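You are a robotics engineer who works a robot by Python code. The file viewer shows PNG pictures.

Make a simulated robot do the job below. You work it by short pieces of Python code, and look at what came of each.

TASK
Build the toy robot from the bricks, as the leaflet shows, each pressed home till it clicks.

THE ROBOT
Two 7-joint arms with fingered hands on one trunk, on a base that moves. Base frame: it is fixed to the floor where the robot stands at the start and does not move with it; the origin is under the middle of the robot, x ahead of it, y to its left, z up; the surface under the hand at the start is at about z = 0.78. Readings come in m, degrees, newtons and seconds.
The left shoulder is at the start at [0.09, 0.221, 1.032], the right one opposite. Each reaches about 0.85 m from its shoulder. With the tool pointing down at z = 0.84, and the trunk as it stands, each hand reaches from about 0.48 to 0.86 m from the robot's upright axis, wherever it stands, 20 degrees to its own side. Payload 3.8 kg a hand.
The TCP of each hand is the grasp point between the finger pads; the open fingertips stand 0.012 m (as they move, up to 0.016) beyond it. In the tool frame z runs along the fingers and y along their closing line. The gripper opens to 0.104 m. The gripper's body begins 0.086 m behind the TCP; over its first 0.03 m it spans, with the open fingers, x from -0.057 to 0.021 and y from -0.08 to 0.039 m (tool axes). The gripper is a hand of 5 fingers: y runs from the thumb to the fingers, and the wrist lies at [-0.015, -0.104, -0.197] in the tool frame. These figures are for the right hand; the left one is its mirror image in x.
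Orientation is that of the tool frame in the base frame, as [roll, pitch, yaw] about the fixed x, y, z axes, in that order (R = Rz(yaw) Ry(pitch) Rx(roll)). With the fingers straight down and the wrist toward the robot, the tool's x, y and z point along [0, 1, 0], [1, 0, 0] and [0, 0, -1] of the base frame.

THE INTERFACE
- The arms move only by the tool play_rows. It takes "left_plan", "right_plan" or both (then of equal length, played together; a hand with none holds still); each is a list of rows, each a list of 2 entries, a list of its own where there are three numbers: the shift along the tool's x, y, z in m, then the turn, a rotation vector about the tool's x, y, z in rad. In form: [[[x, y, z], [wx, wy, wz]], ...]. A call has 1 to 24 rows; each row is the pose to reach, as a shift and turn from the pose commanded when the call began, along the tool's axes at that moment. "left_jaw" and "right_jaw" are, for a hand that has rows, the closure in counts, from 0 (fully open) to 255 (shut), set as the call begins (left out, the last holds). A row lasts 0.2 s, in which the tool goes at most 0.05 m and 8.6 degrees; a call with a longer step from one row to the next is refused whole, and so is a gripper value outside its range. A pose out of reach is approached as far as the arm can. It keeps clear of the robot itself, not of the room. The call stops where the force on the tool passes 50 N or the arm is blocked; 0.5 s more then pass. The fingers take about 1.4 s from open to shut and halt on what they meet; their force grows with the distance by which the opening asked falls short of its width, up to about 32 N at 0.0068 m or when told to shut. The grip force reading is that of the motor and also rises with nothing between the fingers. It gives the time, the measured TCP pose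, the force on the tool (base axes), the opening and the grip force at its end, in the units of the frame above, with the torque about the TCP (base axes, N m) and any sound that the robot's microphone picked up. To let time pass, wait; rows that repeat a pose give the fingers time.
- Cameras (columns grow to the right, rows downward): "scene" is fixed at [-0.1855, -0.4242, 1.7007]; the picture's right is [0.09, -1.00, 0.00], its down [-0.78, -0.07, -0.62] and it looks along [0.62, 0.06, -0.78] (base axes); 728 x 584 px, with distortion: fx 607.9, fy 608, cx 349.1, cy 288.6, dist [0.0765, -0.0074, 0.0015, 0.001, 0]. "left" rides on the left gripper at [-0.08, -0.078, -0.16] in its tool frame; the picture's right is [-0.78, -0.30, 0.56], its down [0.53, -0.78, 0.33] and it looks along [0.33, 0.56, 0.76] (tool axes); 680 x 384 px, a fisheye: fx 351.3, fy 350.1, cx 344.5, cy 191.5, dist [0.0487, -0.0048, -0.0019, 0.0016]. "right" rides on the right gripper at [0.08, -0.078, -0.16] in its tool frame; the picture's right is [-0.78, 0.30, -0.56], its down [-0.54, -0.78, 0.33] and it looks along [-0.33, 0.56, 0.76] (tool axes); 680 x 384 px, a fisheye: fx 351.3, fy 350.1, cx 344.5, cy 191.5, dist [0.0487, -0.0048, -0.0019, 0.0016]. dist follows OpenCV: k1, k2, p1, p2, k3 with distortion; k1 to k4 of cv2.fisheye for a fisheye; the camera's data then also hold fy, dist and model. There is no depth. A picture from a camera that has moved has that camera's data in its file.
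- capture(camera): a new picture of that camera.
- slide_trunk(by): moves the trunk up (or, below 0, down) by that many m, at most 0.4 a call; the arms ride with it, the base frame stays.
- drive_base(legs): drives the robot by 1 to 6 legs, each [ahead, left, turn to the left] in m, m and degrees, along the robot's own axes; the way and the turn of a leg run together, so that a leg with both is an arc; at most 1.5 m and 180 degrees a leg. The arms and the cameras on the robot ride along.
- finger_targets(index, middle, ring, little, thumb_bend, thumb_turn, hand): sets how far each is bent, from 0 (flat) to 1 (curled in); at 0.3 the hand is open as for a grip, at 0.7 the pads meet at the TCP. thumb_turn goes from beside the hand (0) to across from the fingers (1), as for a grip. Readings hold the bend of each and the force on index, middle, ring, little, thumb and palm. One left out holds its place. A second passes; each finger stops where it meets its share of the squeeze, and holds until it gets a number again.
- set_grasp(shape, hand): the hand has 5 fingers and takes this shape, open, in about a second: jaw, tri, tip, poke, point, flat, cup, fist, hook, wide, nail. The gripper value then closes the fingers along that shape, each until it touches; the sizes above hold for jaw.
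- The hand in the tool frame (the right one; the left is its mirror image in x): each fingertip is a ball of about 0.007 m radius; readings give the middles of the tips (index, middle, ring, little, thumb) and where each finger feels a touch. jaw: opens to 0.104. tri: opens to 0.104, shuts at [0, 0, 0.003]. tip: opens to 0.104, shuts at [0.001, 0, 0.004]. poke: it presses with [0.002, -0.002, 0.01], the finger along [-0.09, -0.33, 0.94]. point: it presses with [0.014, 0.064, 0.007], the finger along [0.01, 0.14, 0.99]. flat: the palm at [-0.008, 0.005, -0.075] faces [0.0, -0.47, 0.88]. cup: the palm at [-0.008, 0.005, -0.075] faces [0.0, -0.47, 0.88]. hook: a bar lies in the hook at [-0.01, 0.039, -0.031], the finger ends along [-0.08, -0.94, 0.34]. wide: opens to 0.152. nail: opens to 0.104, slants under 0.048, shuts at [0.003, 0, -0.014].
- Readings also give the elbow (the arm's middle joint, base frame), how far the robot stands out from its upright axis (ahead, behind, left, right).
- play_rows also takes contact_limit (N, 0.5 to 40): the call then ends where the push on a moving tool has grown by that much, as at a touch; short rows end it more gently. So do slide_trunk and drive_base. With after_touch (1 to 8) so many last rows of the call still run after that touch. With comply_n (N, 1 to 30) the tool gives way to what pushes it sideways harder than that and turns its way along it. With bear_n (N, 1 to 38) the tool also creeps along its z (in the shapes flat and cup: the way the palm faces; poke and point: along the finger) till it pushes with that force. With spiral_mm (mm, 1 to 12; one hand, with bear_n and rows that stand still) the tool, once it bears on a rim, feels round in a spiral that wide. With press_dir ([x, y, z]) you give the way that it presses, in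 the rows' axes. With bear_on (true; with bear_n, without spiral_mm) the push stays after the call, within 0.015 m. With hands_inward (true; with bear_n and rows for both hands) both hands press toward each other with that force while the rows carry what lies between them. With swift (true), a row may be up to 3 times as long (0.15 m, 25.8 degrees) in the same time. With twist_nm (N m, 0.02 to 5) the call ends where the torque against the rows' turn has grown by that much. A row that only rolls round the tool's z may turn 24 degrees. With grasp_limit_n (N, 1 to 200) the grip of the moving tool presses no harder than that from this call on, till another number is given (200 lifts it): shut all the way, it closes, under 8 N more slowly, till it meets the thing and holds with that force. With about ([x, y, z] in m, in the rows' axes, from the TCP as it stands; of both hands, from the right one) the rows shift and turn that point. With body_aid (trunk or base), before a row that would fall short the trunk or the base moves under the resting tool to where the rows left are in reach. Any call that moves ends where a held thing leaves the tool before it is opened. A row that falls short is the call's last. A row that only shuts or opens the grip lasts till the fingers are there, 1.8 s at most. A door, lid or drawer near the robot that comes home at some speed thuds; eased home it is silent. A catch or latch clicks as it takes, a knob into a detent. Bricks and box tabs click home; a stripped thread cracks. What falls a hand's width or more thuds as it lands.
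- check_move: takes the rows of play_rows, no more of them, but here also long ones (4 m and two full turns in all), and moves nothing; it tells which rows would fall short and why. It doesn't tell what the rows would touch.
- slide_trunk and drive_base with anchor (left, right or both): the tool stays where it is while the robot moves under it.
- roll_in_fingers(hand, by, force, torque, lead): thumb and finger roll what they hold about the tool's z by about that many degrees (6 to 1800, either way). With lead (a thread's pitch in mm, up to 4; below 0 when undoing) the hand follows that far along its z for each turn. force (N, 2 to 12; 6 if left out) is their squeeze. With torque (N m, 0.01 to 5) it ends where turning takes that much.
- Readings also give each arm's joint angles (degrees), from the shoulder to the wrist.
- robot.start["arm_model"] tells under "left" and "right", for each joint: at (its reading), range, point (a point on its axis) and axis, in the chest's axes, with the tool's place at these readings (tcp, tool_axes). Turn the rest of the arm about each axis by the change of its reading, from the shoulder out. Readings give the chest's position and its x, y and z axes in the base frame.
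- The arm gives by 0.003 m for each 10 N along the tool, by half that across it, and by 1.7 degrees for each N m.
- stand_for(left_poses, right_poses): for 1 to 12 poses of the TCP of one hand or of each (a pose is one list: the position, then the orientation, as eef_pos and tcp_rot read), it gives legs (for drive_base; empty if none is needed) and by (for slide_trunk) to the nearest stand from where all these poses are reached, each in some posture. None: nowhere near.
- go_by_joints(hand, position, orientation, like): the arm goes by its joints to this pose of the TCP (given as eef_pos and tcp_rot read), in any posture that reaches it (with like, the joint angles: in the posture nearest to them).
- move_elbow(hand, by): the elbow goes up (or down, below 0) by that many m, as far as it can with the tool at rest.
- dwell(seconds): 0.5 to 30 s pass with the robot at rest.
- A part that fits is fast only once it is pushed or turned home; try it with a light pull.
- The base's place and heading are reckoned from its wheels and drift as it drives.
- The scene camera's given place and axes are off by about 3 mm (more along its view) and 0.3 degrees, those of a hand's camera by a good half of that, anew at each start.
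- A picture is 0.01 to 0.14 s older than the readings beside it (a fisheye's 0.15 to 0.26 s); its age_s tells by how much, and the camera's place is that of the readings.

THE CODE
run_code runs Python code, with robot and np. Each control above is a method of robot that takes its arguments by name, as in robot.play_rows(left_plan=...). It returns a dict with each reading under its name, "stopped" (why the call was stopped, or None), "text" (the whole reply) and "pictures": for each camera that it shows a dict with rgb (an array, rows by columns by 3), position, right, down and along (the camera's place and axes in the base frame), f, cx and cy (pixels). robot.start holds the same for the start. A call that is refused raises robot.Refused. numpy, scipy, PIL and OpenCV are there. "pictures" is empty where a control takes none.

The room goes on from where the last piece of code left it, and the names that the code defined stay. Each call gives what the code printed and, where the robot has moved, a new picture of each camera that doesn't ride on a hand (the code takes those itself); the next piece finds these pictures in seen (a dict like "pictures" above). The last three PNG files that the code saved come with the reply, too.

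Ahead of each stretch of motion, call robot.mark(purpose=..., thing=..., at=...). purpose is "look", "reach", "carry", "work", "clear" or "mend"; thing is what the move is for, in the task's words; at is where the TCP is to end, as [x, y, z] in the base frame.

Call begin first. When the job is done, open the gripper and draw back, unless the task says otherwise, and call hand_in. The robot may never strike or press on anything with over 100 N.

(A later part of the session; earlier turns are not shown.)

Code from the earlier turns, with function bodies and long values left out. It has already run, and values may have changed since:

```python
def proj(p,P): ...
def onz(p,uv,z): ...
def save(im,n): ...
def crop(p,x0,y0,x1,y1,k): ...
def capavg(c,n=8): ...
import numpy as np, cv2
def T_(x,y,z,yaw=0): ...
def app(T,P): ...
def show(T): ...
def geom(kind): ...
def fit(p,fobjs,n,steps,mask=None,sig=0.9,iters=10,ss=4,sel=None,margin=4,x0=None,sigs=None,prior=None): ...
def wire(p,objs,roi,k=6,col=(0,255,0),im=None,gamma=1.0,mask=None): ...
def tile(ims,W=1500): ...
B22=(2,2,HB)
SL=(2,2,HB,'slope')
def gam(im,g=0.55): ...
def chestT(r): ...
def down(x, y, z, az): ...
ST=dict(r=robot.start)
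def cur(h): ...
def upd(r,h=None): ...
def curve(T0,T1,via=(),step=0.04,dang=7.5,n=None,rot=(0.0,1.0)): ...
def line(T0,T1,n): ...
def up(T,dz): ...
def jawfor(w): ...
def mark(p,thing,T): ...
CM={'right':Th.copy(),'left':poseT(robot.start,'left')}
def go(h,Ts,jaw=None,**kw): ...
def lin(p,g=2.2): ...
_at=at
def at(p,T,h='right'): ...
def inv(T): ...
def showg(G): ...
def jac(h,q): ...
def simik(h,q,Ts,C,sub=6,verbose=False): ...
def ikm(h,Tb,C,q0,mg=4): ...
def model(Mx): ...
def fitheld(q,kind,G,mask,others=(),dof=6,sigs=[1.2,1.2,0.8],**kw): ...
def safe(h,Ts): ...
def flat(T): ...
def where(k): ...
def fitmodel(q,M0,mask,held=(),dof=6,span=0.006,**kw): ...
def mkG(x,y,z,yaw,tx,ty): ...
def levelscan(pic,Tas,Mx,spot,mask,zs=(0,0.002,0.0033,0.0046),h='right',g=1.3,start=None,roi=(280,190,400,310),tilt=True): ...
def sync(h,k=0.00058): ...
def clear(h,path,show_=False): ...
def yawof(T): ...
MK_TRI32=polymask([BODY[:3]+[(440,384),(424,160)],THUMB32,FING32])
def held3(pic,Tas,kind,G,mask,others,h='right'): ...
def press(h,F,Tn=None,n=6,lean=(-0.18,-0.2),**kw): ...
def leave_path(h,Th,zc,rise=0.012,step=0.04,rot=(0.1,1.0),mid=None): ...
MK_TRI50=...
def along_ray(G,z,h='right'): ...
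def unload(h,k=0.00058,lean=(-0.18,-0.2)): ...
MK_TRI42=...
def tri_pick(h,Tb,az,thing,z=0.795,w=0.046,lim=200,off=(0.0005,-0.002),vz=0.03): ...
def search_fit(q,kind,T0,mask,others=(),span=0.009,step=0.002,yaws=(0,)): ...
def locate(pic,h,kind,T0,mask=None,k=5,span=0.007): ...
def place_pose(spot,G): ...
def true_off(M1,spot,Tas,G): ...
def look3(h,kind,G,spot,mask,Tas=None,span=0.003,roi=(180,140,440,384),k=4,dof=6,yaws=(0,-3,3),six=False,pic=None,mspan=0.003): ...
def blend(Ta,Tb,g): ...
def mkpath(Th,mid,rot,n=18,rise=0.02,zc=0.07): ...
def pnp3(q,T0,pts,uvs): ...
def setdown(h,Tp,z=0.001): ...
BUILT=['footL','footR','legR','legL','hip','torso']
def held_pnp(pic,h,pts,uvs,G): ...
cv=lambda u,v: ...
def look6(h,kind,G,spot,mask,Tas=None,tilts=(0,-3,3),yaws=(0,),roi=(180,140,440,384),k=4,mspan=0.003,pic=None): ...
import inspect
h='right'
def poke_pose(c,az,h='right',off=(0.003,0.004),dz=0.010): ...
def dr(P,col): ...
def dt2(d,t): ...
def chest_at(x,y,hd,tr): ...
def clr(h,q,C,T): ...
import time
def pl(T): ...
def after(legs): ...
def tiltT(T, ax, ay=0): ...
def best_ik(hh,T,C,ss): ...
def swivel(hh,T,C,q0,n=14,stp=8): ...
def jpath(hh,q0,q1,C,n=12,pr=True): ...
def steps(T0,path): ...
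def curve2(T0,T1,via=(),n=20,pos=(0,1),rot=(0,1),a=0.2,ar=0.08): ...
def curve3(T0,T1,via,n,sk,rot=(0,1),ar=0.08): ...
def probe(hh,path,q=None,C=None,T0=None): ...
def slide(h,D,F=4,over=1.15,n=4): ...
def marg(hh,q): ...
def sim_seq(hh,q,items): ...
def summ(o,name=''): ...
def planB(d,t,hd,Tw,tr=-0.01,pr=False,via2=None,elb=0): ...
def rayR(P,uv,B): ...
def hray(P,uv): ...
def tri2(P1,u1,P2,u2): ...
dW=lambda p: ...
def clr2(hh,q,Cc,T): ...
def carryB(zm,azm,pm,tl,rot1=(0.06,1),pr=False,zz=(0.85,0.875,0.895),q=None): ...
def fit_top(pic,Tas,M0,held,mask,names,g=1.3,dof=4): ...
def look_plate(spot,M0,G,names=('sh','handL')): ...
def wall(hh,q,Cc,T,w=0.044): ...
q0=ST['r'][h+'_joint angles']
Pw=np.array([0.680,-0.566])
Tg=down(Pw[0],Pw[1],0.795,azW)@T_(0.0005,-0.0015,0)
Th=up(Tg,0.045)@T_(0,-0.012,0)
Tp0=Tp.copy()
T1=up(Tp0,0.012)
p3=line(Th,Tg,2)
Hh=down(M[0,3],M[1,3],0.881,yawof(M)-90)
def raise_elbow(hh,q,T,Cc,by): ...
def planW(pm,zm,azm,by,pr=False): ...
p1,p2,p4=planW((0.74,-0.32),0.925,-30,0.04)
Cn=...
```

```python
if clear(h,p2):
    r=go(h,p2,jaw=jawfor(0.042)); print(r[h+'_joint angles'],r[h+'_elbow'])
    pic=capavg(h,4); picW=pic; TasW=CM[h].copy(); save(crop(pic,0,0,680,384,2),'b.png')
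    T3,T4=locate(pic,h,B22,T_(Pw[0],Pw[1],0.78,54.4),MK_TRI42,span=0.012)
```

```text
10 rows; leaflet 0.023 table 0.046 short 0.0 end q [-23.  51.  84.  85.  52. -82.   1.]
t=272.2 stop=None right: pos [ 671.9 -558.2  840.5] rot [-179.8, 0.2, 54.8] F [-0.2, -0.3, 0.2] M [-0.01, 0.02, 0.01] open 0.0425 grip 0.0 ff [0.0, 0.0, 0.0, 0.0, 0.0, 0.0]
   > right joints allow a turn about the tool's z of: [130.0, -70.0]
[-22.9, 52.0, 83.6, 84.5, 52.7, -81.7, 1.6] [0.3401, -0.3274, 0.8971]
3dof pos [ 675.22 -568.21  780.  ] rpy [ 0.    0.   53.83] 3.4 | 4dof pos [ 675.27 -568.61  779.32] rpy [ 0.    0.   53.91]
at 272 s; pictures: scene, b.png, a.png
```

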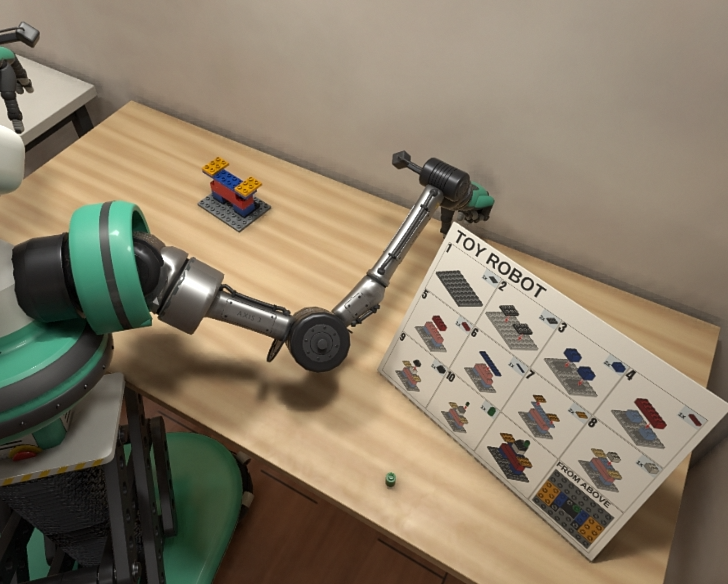

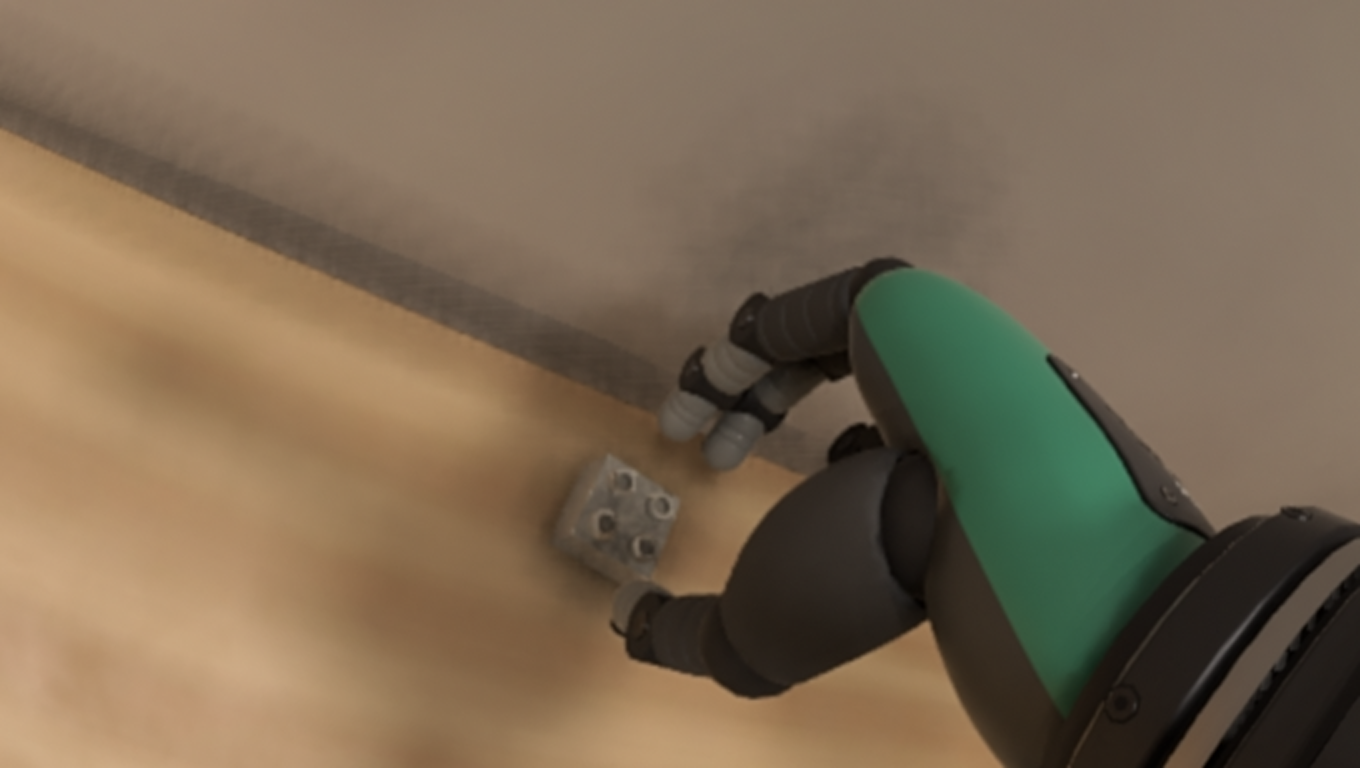

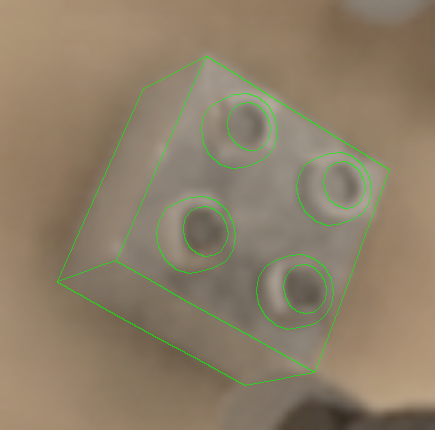

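```python
q=at(pic,CM[h],h); E=onz(q,np.array([(0,127),(300,263),(640,409)])/2,0.78); print([round(dW(p),4) for p in E],dW(T3[:3,3]))
r=tri_pick(h,T3,yawof(T3)-90,'white 2x2 brick',w=None,lim=14,off=(0.0005,-0.002))
if r is not None:
    pic=capavg(h,3); save(cv2.resize(gam(pic['rgb'],0.6)[130:360,240:470],None,fx=4,fy=4,interpolation=cv2.INTER_CUBIC),'a.png')
```

```text
[np.float64(0.8982), np.float64(0.8984), np.float64(0.8987)] 0.8493388528198229
t=273.7 stop=None right: pos [ 675.6 -567.5  796.1] rot [-179.8, 0.1, 54.3] F [0.3, -0.4, 0.4] M [-0.03, 0.01, 0.0] open 0.0425 grip 0.0 ff [0.0, 0.0, 0.0, 0.0, 0.1, 0.0]
   > right joints allow a turn about the tool's z of: [110.0, -60.0]
t=275.2 stop=None right: pos [ 675.7 -567.5  796.3] rot [-179.8, 0.1, 54.3] F [0.3, 0.0, 0.0] M [0.01, 0.01, -0.03] open 0.0265 grip 13.7 ff [7.0, 6.3, 0.0, 0.1, 13.1, 0.1]
   > right joints allow a turn about the tool's z of: [110.0, -60.0]
[[0.009, 0.0152, 0.0035], [-0.0086, 0.0141, 0.0042], None, None, [0.0003, -0.0173, 0.0028]] [[0.0089, 0.0193, 0.0033], [-0.0086, 0.0189, 0.0042], [-0.0246, -0.0067, -0.0599], [-0.0357, -0.0077, -0.0662], [0.0001, -0.0224, 0.0026]]
at 275 s; pictures: scene, a.png
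```

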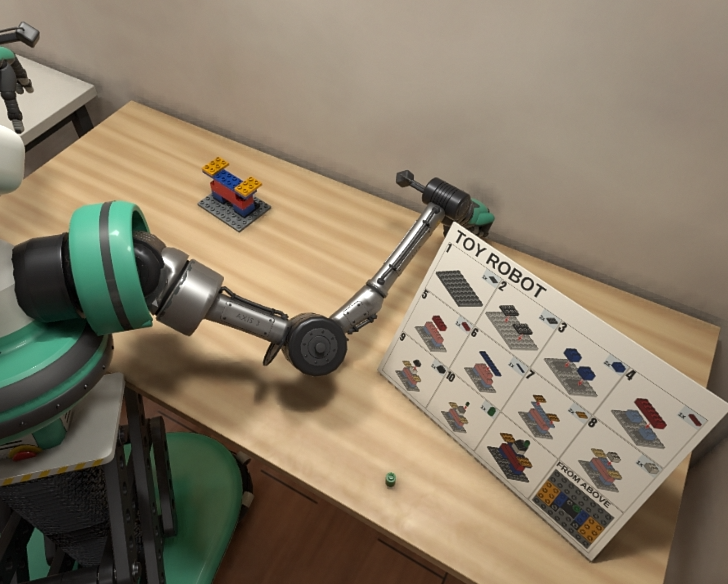

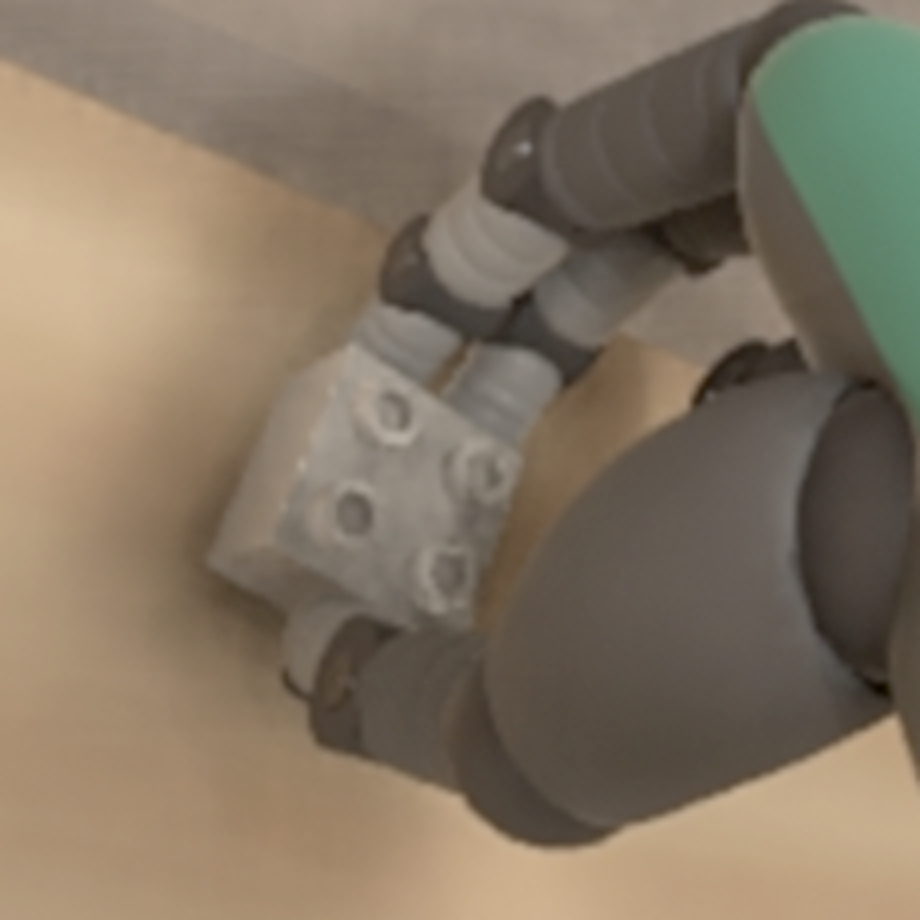

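```python
G=T_(-0.0003,-0.0003,0)@inv(down(0,0,0,-90))@T_(0,0,-0.0157,0); print(showg(G))
G=held3(pic,CM[h],B22,G,MK_TRI32,[],h)
M=T_(0.7375,-0.0965,0.780,56.8)
Tp=place_pose('head',G); Tv=up(Tp,0.0105); print(show(Tv))
a=CM[h][:3,3]
path=curve(CM[h],Tv,via=[[a[0]-0.003,a[1]+0.002,0.85],[0.70,-0.45,0.90],[0.73,-0.25,0.93],[Tv[0,3],Tv[1,3],0.925]],step=0.038)+[Tv]
o=probe(h,path); Cn=chestT(ST['r'])
for a_,T in list(zip(o,path))[1::2]: print('     ',np.round(a_[0]),np.round((inv(M)@T@G)[:3,3]*1000),clr2(h,a_[0],Cn,T))
mark('carry','white 2x2 brick',Tp)
if clear(h,path):
    r=go(h,path); print(r[h+'_joint angles'],r[h+'_elbow'])
    pic,M1,G2=look3(h,B22,G,'head',MK_TRI32,dof=4,mspan=0.006,six=True)
```

```text
in tool [-0.3 -0.3 15.7] yaw 0.00 tilt about tool x 0.00, about tool y -0.00
  3dof 1.3 in tool [-1.26 -0.25 15.7 ] yaw -2.68 tilt about tool x 0.00, about tool y 0.00 1.173
  3dof 2.2 in tool [-1.36 -0.31 15.7 ] yaw -2.79 tilt about tool x 0.00, about tool y 0.00 0.688
pos [738.68 -96.02 882.3 ] rpy [180.     0.    59.53]
(np.float64(0.038), np.float64(0.4)) max j2 88.0 min j6 -107.0 [ -25.   87.   55.  137.   61. -101.   87.] short 0.0
      [-22.  51.  81.  83.  52. -78.   1.] [-427. -202.   20.] fore 0.037 elbow 0.072 wrist 0.051 hand 0.126 wall 0.012 elbz 0.89
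      [-23.  52.  83.  92.  52. -86.   7.] [-389. -186.   65.] fore 0.060 elbow 0.072 wrist 0.062 hand 0.113 wall 0.021 elbz 0.90
      [-22.  52.  82. 104.  52. -93.  17.] [-325. -161.   94.] fore 0.095 elbow 0.071 wrist 0.114 hand 0.137 wall 0.036 elbz 0.90
      [-22.  54.  79. 115.  53. -98.  28.] [-257. -133.  112.] fore 0.103 elbow 0.068 wrist 0.178 hand 0.186 wall 0.053 elbz 0.90
      [ -21.   58.   75.  124.   54. -103.   41.] [-189. -102.  123.] fore 0.100 elbow 0.065 wrist 0.245 hand 0.245 wall 0.074 elbz 0.91
      [ -20.   66.   69.  130.   57. -106.   55.] [-122.  -68.  129.] fore 0.100 elbow 0.065 wrist 0.313 hand 0.308 wall 0.097 elbz 0.94
      [ -20.   77.   63.  134.   61. -107.   71.] [-56. -32. 127.] fore 0.114 elbow 0.079 wrist 0.382 hand 0.369 wall 0.122 elbz 0.98
      [ -23.   87.   57.  136.   63. -103.   85.] [ -6.  -4. 106.] fore 0.136 elbow 0.101 wrist 0.430 hand 0.415 wall 0.142 elbz 1.02
      [ -25.   87.   55.  137.   61. -101.   87.] [-0. -1. 87.] fore 0.136 elbow 0.101 wrist 0.432 hand 0.420 wall 0.144 elbz 1.02
19 rows; leaflet 0.021 table 0.036 short 0.0 end q [ -25.   87.   55.  137.   61. -101.   87.]
t=279.3 stop=None right: pos [738.3 -96.6 884.2] rot [-179.7, -0.3, 59.7] F [0.6, 0.3, 0.3] M [-0.01, -0.01, 0.01] open 0.0267 grip 13.9 ff [7.0, 6.6, 0.0, 0.1, 13.5, 0.0]
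   > right joints allow a turn about the tool's z of: [90.0, -250.0]
[-21.9, 87.4, 53.0, 136.6, 61.2, -100.7, 86.6] [0.4741, -0.3329, 1.0196]
base pos [742.97 -93.32 778.36] rpy [ 0.    0.   56.51] 5.7
  3dof 1.3 in tool [-0.    2.27 15.7 ] yaw 0.80 tilt about tool x 0.00, about tool y -0.00 1.305
  3dof 2.2 in tool [-0.21  3.02 15.7 ] yaw 1.44 tilt about tool x 0.00, about tool y -0.00 0.79
  g1.3 in tool [ 0.78  1.5  13.45] yaw 0.66 tilt about tool x -1.58, about tool y -0.53 1.29
  g2.2 in tool [ 0.93  1.45 12.94] yaw 0.52 tilt about tool x -1.48, about tool y -0.05 0.764
true offset pos [-4.31 -0.04 14.04] rpy [0.   0.   4.14]
at 279 s; pictures: scene, a.png
```

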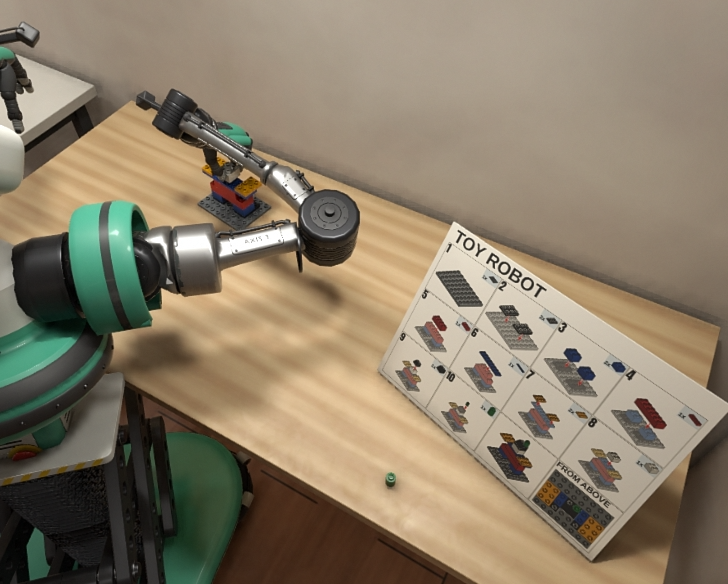

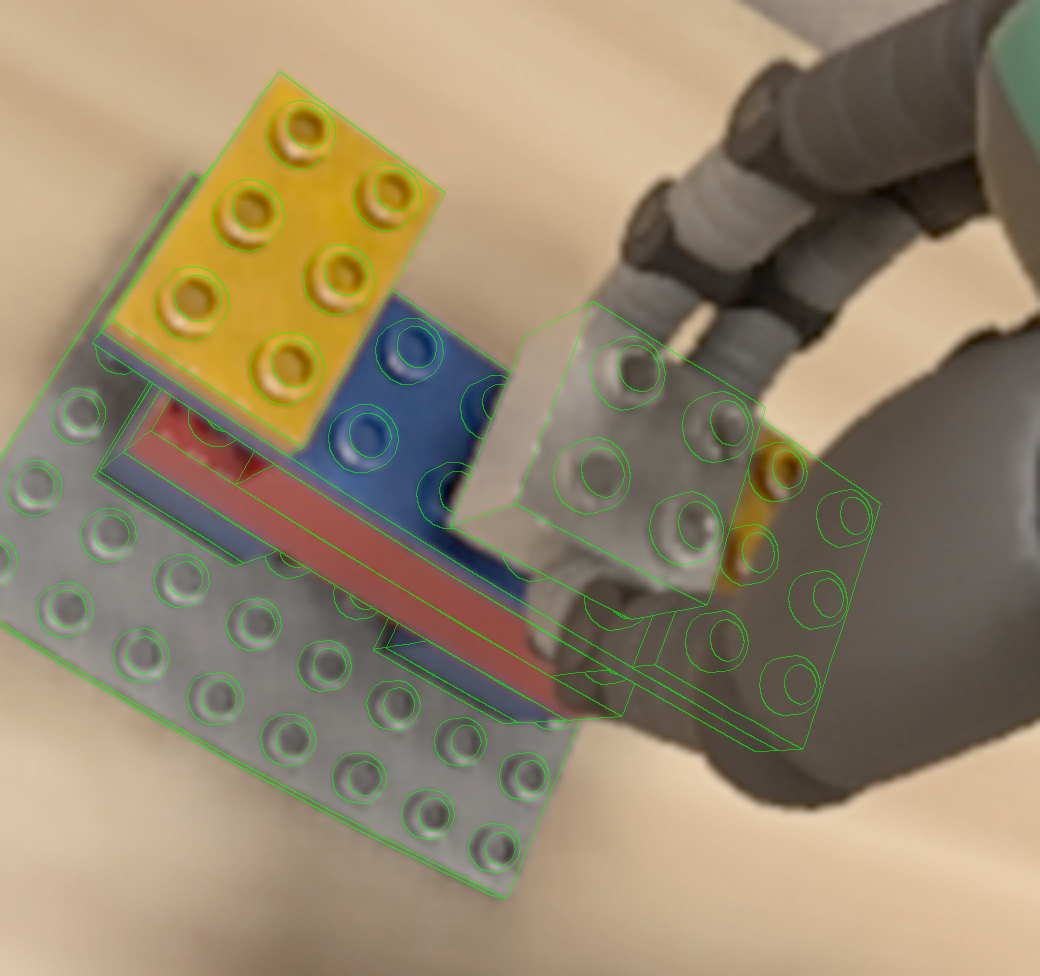

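```python
print(ST['r'][h+'_touch'],ST['r'][h+'_fingertips'])
pic=capavg(h,8); Tas=CM[h].copy(); Tas[2,3]=cur(h)[2,3]
for z in (0.012,0.0135,0.015,0.0165):
    G_=along_ray(G2,z); ss=[]
    for g in (1.0,1.6):
        qq=lin(_at(pic,Tas,h),g); f=lambda x:[(B22,Tas@T_(x[0],x[1],0)@G_@T_(0,0,0,np.degrees(x[2])))]+model(M1)
        rr=fit(qq,f,3,[2e-4,2e-4,0.012],mask=MK_TRI32,sel=[0],sigs=[1.2,1.2,.8],smin=10,margin=3); print(g,showg(inv(Tas)@rr['objs'][0][1]),round(rr['cost'],3))
for g in (1.0,1.3,1.8):
    rr=fitheld(lin(_at(pic,Tas,h),g),B22,along_ray(G2,0.0135),MK_TRI32,others=model(M1)); print(g,showg(rr['G']),round(rr['cost'],3))
q=at(pic,Tas,h)
im=pic['f32'][200:310,280:390]; im=np.clip((im-40)*255/150,0,255).astype(np.uint8)
save(tile([cv2.resize(im,None,fx=7,fy=7,interpolation=cv2.INTER_CUBIC),wire(q,[(B22,Tas@rr['G'])],(280,200,390,310),7,gamma=0.9)],1600),'a.png')
```

```text
[[0.0077, 0.0149, 0.0042], [-0.0091, 0.0142, 0.0049], None, None, [-0.0001, -0.0169, 0.0029]] [[0.0081, 0.0188, 0.0041], [-0.0086, 0.0189, 0.0042], [-0.0252, -0.0037, -0.0662], [-0.0373, -0.0054, -0.0714], [0.0001, -0.0224, 0.0026]]
1.0 in tool [ 1.49  0.48 12.  ] yaw 0.15 tilt about tool x 0.00, about tool y -0.00 1.465
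1.6 in tool [ 1.33  0.77 12.  ] yaw 0.80 tilt about tool x 0.00, about tool y -0.00 1.182
1.0 in tool [ 0.99  1.06 13.5 ] yaw 0.50 tilt about tool x 0.00, about tool y -0.00 1.463
1.6 in tool [ 0.77  1.36 13.5 ] yaw 0.48 tilt about tool x 0.00, about tool y -0.00 1.174
1.0 in tool [ 0.31  1.82 15.  ] yaw 0.67 tilt about tool x 0.00, about tool y -0.00 1.469
1.6 in tool [ 0.2   2.28 15.  ] yaw 1.54 tilt about tool x 0.00, about tool y -0.00 1.197
1.0 in tool [-0.32  2.5  16.5 ] yaw 0.83 tilt about tool x 0.00, about tool y -0.00 1.513
1.6 in tool [-0.42  3.05 16.5 ] yaw 2.13 tilt about tool x 0.00, about tool y -0.00 1.217
1.0 in tool [ 0.99  1.28 13.23] yaw 0.51 tilt about tool x -1.57, about tool y -0.38 1.455
1.3 in tool [ 0.8   1.46 13.3 ] yaw 0.70 tilt about tool x -1.72, about tool y -0.75 1.335
1.8 in tool [ 1.77  0.33 11.04] yaw 0.63 tilt about tool x 2.25, about tool y 0.67 1.064
at 279 s; pictures: a.png
```

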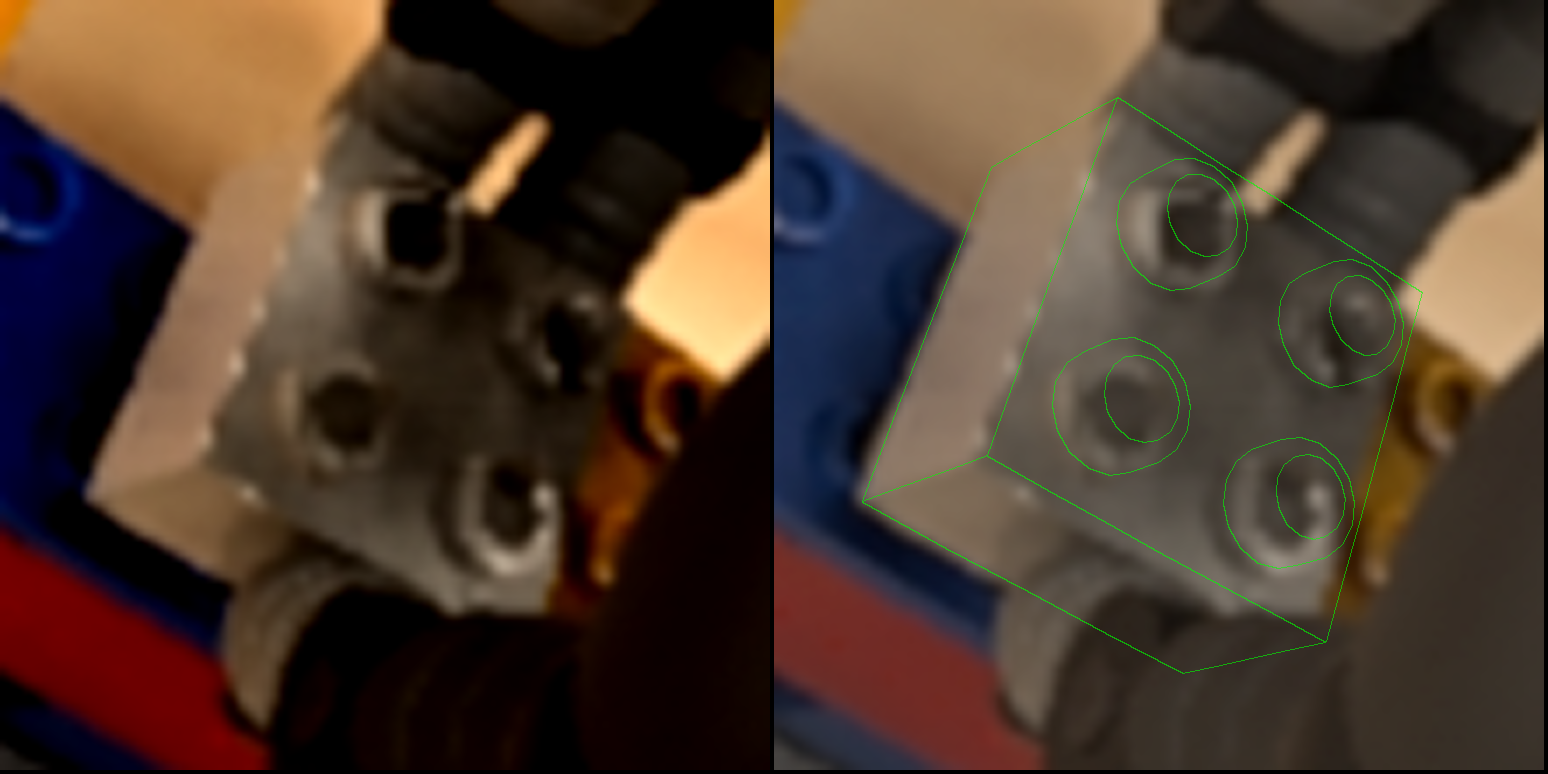

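```python
from scipy.optimize import least_squares
qI=at(pic,np.eye(4),h)
def px(p): return np.array([280+p[0]/7-0.43,200+p[1]/7-0.43])
print(showg(G2), np.round(G2,2))
# points in the brick's frame (local x = tool x, local y = -tool y)
pts=[((16,16,0),(88,495),1),((16,16,19.2),(207,462),1),((16,-16,19.2),(338,114),0.5),((16,-16,0),(226,174),0.5),((-16,-16,19.2),(630,300),0.7),
     ((8,-8,23.8),(417,228),0.7),((8,8,23.8),(350,410),0.7),((-8,8,23.8),(513,500),0.7),((-8,-8,23.8),(570,325),0.4)]
edges=[((16,-16,19.2),(-16,-16,19.2),[(478,211)]),((16,16,19.2),(-16,16,19.2),[(300,523),(400,578)]),((-16,-16,19.2),(-16,16,19.2),[(605,400),(575,500),(555,575)]),((16,16,0),(16,-16,0),[(135,375),(183,255)]),((16,16,0),(-16,16,0),[(150,540),(215,580)]),((16,16,19.2),(16,-16,19.2),[(238,362),(270,270),(312,185)])]
def res(x,fix):
    v=list(x); 
    Gx=mkG(*(v if fix is None else [v[0],v[1],fix,v[2],*(v[3:] if len(v)>3 else (0,0))])); out=[]
    for P,u,w in pts: out+=list(w*(proj(qI,app(Gx,np.array([P])/1000))[0]-px(u)))
    for A,B,us in edges:
        L=proj(qI,app(Gx,np.linspace(A,B,30)/1000))
        for u in us:
            u=px(u); i=min(np.argmin(np.linalg.norm(L-u,axis=1)),28); t=L[i+1]-L[i]; t/=np.linalg.norm(t); out.append(t[0]*(u-L[i])[1]-t[1]*(u-L[i])[0])
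    return np.array(out)
s=least_squares(res,[0,1,15,0,0,0],args=(None,)); print('6dof',np.round(s.x,2),np.sqrt(np.mean(s.fun**2)))
for z in (13,15,17):
    s3=least_squares(res,[0,1,0],args=(z,)); s5=least_squares(res,[0,1,0,0,0],args=(z,)); print(z,np.round(s3.x,2),round(np.sqrt(np.mean(s3.fun**2)),2),np.round(s5.x,2),round(np.sqrt(np.mean(s5.fun**2)),2))
s3=least_squares(res,[0,1,0],args=(15.5,))
save(tile([wire(q,[(B22,Tas@mkG(*s.x))],(280,200,390,310),7,gamma=0.9),wire(q,[(B22,Tas@mkG(s3.x[0],s3.x[1],15.5,s3.x[2],0,0))],(280,200,390,310),7,gamma=0.9)],1600),'a.png')
```

```text
in tool [-0.11  2.64 15.7 ] yaw 1.12 tilt about tool x 0.00, about tool y -0.00 [[ 1.   -0.02  0.   -0.  ]
 [-0.02 -1.    0.    0.  ]
 [-0.   -0.   -1.    0.02]
 [ 0.    0.    0.    1.  ]]
6dof [-1.09  2.82 18.1  -0.02  0.96  0.61] 0.4327125333051218
13 [ 1.08  0.91 -0.01] 0.84 [ 1.47  0.46 -0.25  1.32  1.31] 0.78
15 [0.16 1.78 0.07] 0.64 [ 0.46  1.39 -0.16  1.17  1.02] 0.58
17 [-0.77  2.66  0.15] 0.5 [-0.54  2.32 -0.07  1.03  0.75] 0.45
at 279 s; pictures: a.png
```

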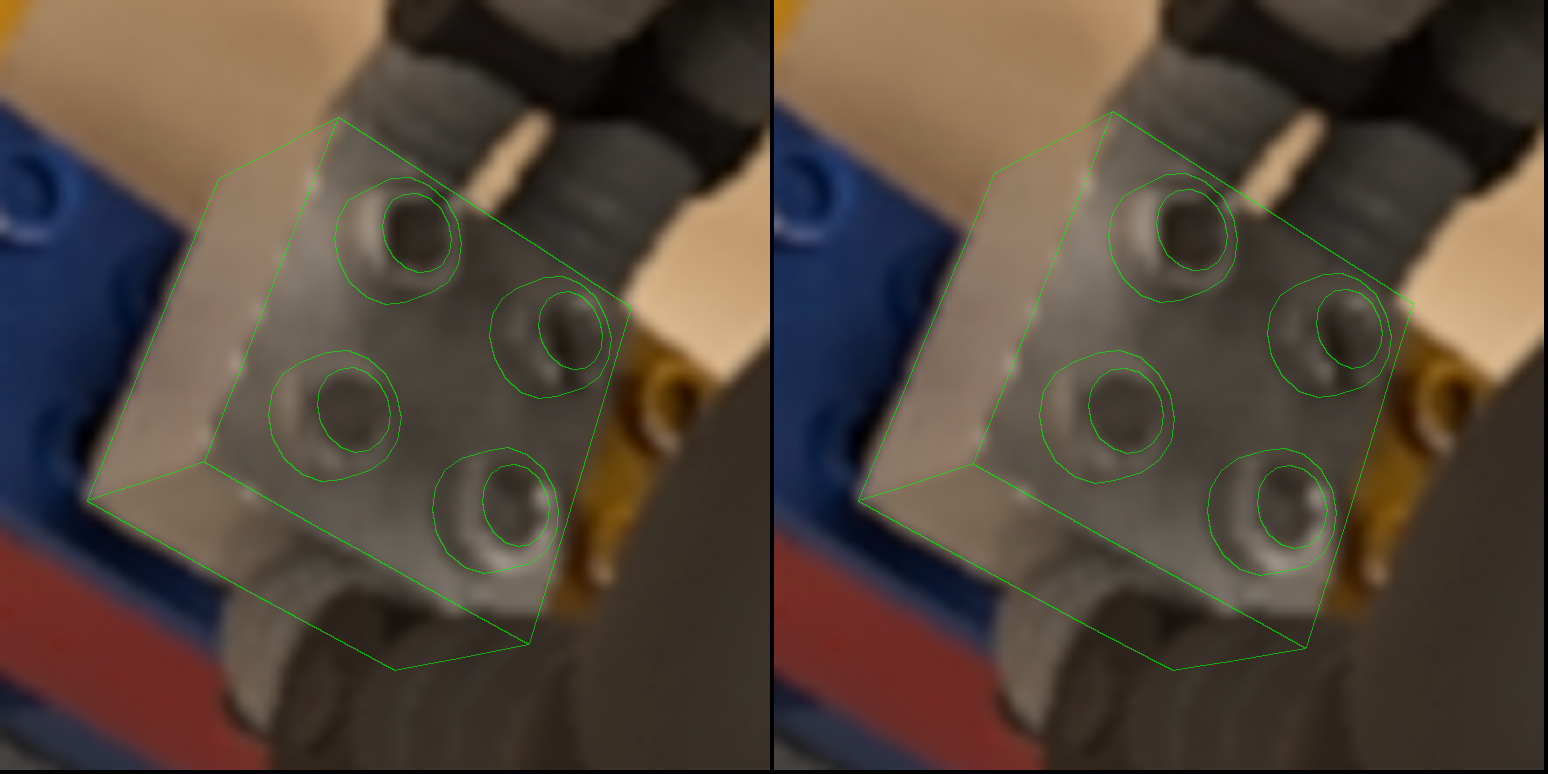

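```python
M=flat(M1); M[2,3]=0.7786; G=mkG(0.0,1.9,15.5,0.3,0,0)
CM[h][2,3]=cur(h)[2,3]-0.0005
Tp=place_pose('head',G); print(show(Tp))
path=line(CM[h],up(Tp,0.008),3)+[up(Tp,0.0065),up(Tp,0.0045),up(Tp,0.0015),up(Tp,0.0015),up(Tp,0.0015)]
r=go(h,path,contact_limit=7)
if r['stopped']: CM[h]=Tp.copy(); sync(h)
print('above home by',round((r[h+'_eef_pos'][2]-Tp[2,3])*1000,1),r[h+'_touch'])
time.sleep(0.3); pic=capavg(h,6); Tas=CM[h].copy(); Tas[2,3]=cur(h)[2,3]; q=at(pic,Tas,h)
rm=fitmodel(q,M,MK_TRI32,held=[(B22,Tas@G)],span=0.003,dof=4); M1=rm['T']; print(show(M1),rm['rms'])
D=true_off(M1,'head',Tas,G)
im=pic['f32'][200:310,280:390]; im=np.clip((im-40)*255/150,0,255).astype(np.uint8)
save(tile([cv2.resize(im,None,fx=7,fy=7,interpolation=cv2.INTER_CUBIC),wire(q,[(B22,Tas@G)]+model(M1),(280,200,390,310),7,gamma=0.9)],1600),'b.png')
o=levelscan(pic,Tas,M1,'head',MK_TRI32,zs=(0.002,0.0033,0.0046),start=Tas@G,roi=(285,195,385,295))
```

```text
pos [741.64 -92.79 870.2 ] rpy [180.     0.    56.21]
t=281.1 stop=None right: pos [741.7 -93.4 873.8] rot [-180.0, -0.3, 56.5] F [-0.5, -0.9, 6.2] M [-0.01, 0.03, -0.05] open 0.0267 grip 14.1 ff [6.9, 7.6, 0.0, 0.0, 14.2, 0.0]
   > right joints allow a turn about the tool's z of: [100.0, -250.0]
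above home by 3.6 [[0.0075, 0.015, 0.004], [-0.0088, 0.0143, 0.0034], None, None, [-0.0017, -0.0175, 0.0029]]
pos [742.48 -93.14 780.06] rpy [ 0.    0.   55.99] 6.226404934853978
true offset pos [ 0.12 -0.51  2.14] rpy [0.   0.   0.51]
pos [-0.47 -0.94  2.  ] rpy [0.   0.   1.67] cost 1.025
pos [ 0.18 -0.36  3.3 ] rpy [0.   0.   1.69] cost 1.009
pos [0.84 0.15 4.6 ] rpy [0.   0.   1.97] cost 1.027
at 281 s; pictures: scene, b.png, a.png
```

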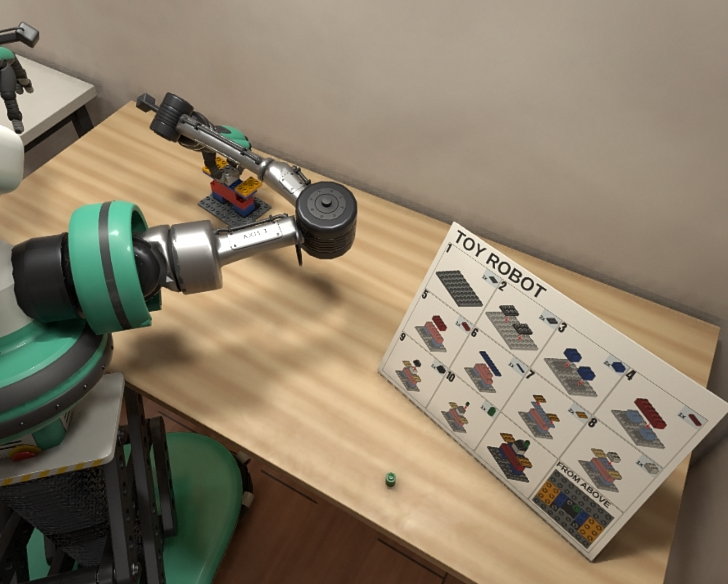

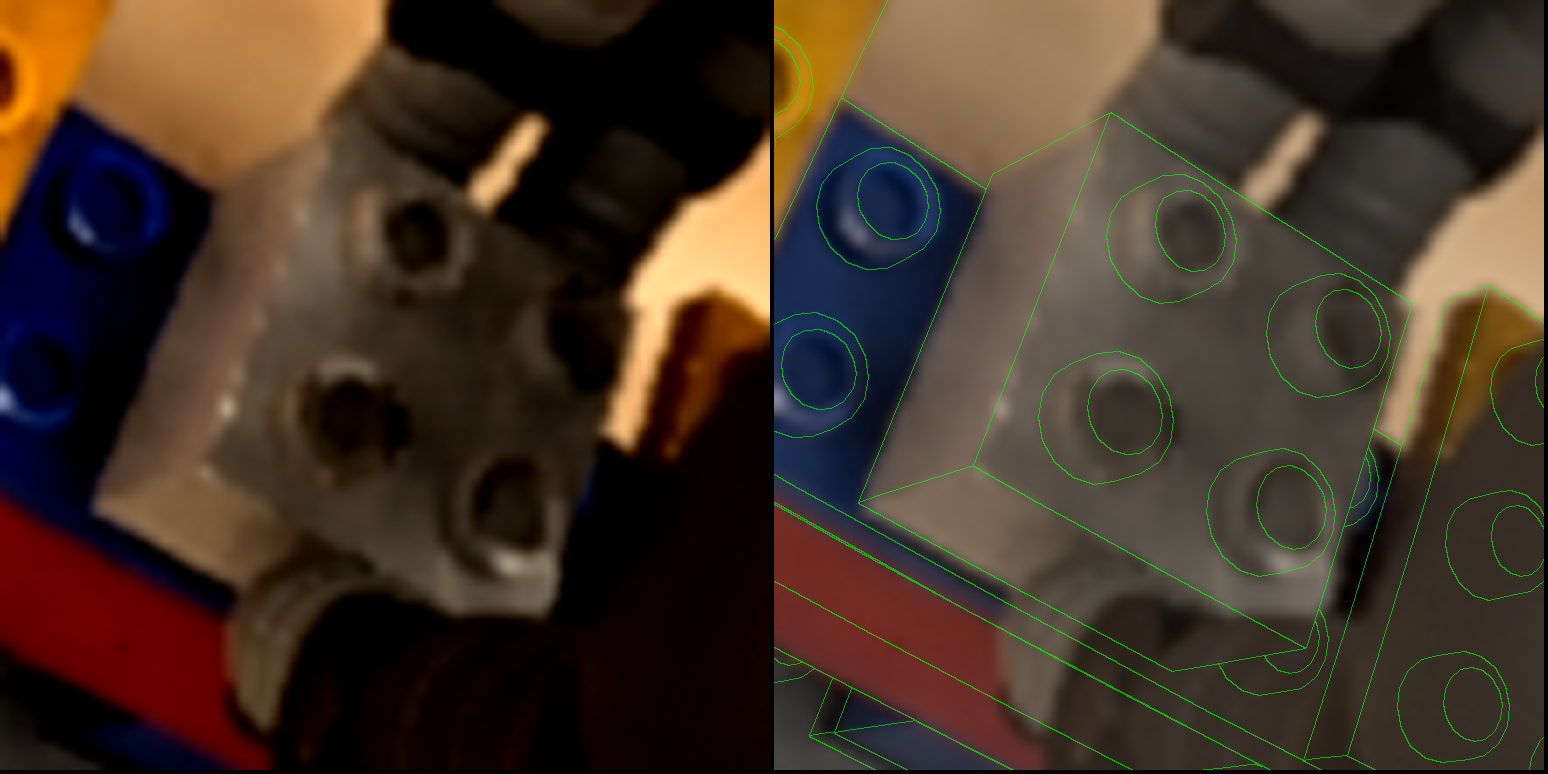

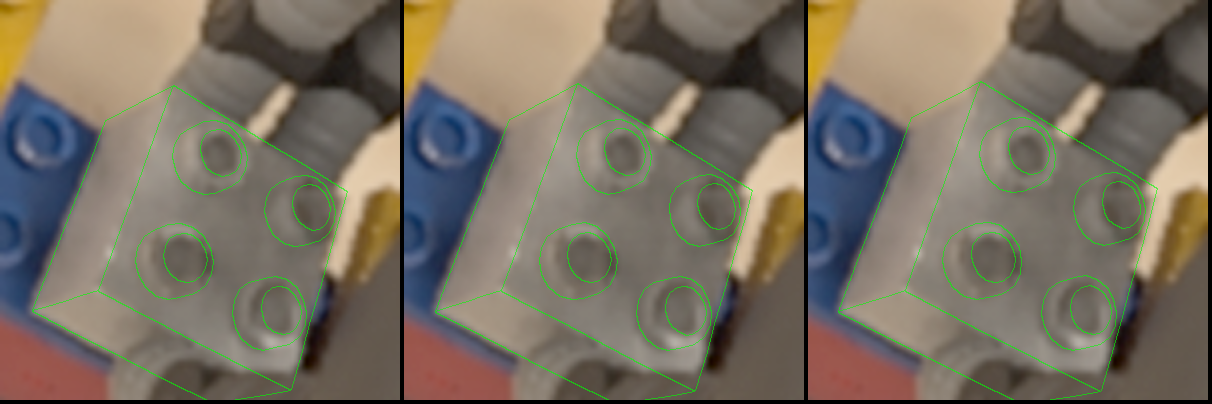

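```python
M=flat(M1); sync(h)
mark('work','press the white 2x2 brick home',Tp)
r=press(h,17,n=6,lean=(-0.08,-0.04),jaw=255,grasp_limit_n=20)
print('above home by',round((r[h+'_eef_pos'][2]-Tp[2,3])*1000,1))
```

```text
t=282.5 stop=None right: pos [741.4 -93.3 869.9] rot [179.6, -0.4, 56.3] F [0.7, -1.2, 16.6] M [0.0, -0.03, -0.02] open 0.0261 grip 19.7 ff [10.6, 11.3, 0.0, 0.1, 20.2, 0.0]
   > right joints allow a turn about the tool's z of: [80.0, -250.0]
   > heard: click
   !! commanded pose uncertain
[[0.0075, 0.0152, 0.004], [-0.0093, 0.0149, 0.0025], None, None, [-0.0008, -0.0167, 0.0036]]
above home by -0.3
at 283 s; pictures: scene
```

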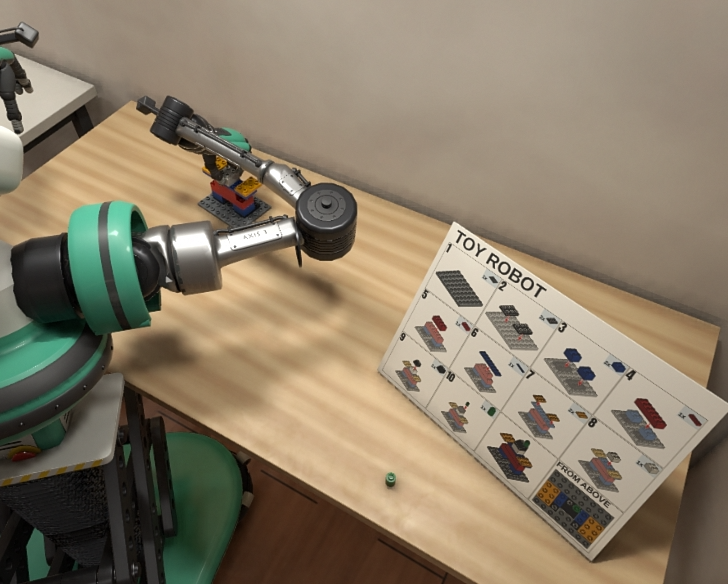

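```python
BUILT.append('head')
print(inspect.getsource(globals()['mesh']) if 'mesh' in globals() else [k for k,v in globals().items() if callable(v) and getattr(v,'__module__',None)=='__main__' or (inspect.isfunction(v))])
TS=T_(0.005,0.003,0)@where('slope'); print(show(TS))
Th=down(TS[0,3],TS[1,3],0.835,yawof(TS))@T_(0.0045,-0.0015,0)
F=ST['r'][h+'_wrist_force'][2]; dz=0.00058*(F-1.5)
T0=T_(0.08*dz,0.04*dz,dz)@CM[h]; T1=up(T0,0.02)
path=[up(T0,0.001),up(T0,0.009),T1]+curve(T1,Th,via=[[T1[0,3],T1[1,3],0.925],[0.72,0.03,0.925],[Th[0,3]+0.003,Th[1,3]-0.01,0.875]],rot=(0.06,0.98),n=20)+[Th]
o=probe(h,path); Cn=chestT(ST['r'])
for a_,T in list(zip(o,path))[1::2]: print('     ',np.round(a_[0]),np.round((inv(M)@T)[:3,3]*1000),round(yawof(T)-90),np.round(a_[2][3],2))
print(safe(h,path))
```

```text
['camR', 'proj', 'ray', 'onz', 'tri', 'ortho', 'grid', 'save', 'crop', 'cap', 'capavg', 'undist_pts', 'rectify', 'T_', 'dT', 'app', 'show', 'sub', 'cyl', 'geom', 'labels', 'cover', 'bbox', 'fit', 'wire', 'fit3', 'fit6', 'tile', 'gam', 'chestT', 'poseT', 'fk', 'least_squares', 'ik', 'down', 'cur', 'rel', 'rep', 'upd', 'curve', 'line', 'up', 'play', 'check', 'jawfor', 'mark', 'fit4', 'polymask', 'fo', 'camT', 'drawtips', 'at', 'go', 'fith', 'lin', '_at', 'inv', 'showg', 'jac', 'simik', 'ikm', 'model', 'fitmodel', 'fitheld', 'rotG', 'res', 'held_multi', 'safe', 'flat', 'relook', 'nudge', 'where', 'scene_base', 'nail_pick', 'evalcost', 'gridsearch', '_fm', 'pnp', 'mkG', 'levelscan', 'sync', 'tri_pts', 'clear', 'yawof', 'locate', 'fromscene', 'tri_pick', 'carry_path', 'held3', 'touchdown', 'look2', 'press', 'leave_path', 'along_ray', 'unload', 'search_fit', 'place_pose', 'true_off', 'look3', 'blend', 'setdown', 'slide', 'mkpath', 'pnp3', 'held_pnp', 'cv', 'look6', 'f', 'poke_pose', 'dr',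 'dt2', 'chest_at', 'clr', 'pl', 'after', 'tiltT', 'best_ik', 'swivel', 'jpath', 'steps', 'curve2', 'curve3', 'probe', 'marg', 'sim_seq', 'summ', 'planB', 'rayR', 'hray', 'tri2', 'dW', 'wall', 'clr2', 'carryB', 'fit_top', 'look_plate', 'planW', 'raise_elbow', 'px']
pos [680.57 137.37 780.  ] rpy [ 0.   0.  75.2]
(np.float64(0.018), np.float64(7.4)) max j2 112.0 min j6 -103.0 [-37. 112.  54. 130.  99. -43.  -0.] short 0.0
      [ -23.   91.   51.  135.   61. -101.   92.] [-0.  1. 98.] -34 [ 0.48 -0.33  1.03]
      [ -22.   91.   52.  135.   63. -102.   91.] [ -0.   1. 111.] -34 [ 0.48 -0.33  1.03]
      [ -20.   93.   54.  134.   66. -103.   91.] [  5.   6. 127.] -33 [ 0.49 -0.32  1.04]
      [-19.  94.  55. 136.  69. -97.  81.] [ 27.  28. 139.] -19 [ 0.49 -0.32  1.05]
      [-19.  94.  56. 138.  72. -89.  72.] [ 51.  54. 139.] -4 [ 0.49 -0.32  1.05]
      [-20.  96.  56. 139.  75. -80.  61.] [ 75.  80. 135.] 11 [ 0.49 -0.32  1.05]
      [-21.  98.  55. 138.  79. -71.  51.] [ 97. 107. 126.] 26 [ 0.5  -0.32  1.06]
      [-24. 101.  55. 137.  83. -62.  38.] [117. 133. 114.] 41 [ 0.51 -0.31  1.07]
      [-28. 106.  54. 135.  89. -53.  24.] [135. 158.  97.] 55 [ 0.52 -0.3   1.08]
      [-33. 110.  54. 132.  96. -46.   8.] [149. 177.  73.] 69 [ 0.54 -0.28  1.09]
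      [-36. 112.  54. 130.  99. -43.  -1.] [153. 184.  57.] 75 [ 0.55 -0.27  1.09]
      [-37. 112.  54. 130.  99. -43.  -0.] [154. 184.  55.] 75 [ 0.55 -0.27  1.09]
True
at 283 s; pictures: scene
```

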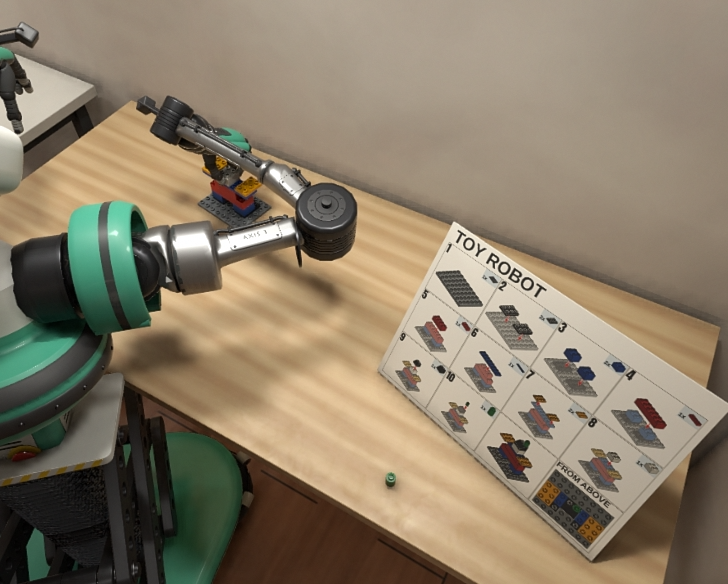

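```python
mark('clear','white 2x2 brick',T1)
unload(h,lean=(-0.08,-0.04))
r=go(h,[CM[h]],jaw=jawfor(0.046))
T0=CM[h].copy(); T1=up(T0,0.02)
path=[up(T0,0.003),up(T0,0.011),T1]+curve(T1,Th,via=[[T1[0,3],T1[1,3],0.925],[0.72,0.03,0.925],[Th[0,3]+0.003,Th[1,3]-0.01,0.875]],rot=(0.06,0.98),n=20)+[Th]
print(r[h+'_finger forces'])
if max(r[h+'_finger forces'])<1 and safe(h,path):
    mark('reach','black 2x2 slope',Th)
    r=go(h,path); print(r[h+'_joint angles'],r[h+'_elbow'])
    pic=capavg(h,5); save(cv2.resize(gam(pic['rgb'],0.5)[190:340,240:400],None,fx=6,fy=6,interpolation=cv2.INTER_CUBIC),'b.png')
    T3,T4=locate(pic,h,SL,TS,MK_TRI50,span=0.012)
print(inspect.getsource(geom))
```

```text
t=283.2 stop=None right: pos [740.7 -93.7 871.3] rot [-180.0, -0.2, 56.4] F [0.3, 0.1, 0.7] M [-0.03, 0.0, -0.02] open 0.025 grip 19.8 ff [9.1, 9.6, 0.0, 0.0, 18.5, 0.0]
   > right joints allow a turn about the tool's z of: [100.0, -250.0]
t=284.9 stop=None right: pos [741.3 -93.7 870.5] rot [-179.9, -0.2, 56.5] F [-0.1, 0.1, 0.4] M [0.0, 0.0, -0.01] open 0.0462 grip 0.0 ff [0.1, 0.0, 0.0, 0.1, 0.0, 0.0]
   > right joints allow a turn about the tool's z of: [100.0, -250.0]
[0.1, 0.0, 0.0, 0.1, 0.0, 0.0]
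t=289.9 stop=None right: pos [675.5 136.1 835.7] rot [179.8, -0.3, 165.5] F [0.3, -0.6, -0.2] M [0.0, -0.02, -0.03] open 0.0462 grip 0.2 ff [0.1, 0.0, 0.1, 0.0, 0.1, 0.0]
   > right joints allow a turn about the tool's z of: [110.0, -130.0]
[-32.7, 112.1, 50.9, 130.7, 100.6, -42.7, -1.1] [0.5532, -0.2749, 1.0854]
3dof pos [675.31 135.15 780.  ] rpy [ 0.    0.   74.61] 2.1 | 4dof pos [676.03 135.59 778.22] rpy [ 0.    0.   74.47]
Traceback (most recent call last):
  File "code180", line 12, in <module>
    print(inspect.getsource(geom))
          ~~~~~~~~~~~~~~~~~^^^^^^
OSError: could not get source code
at 290 s; pictures: scene, b.png, a.png
```

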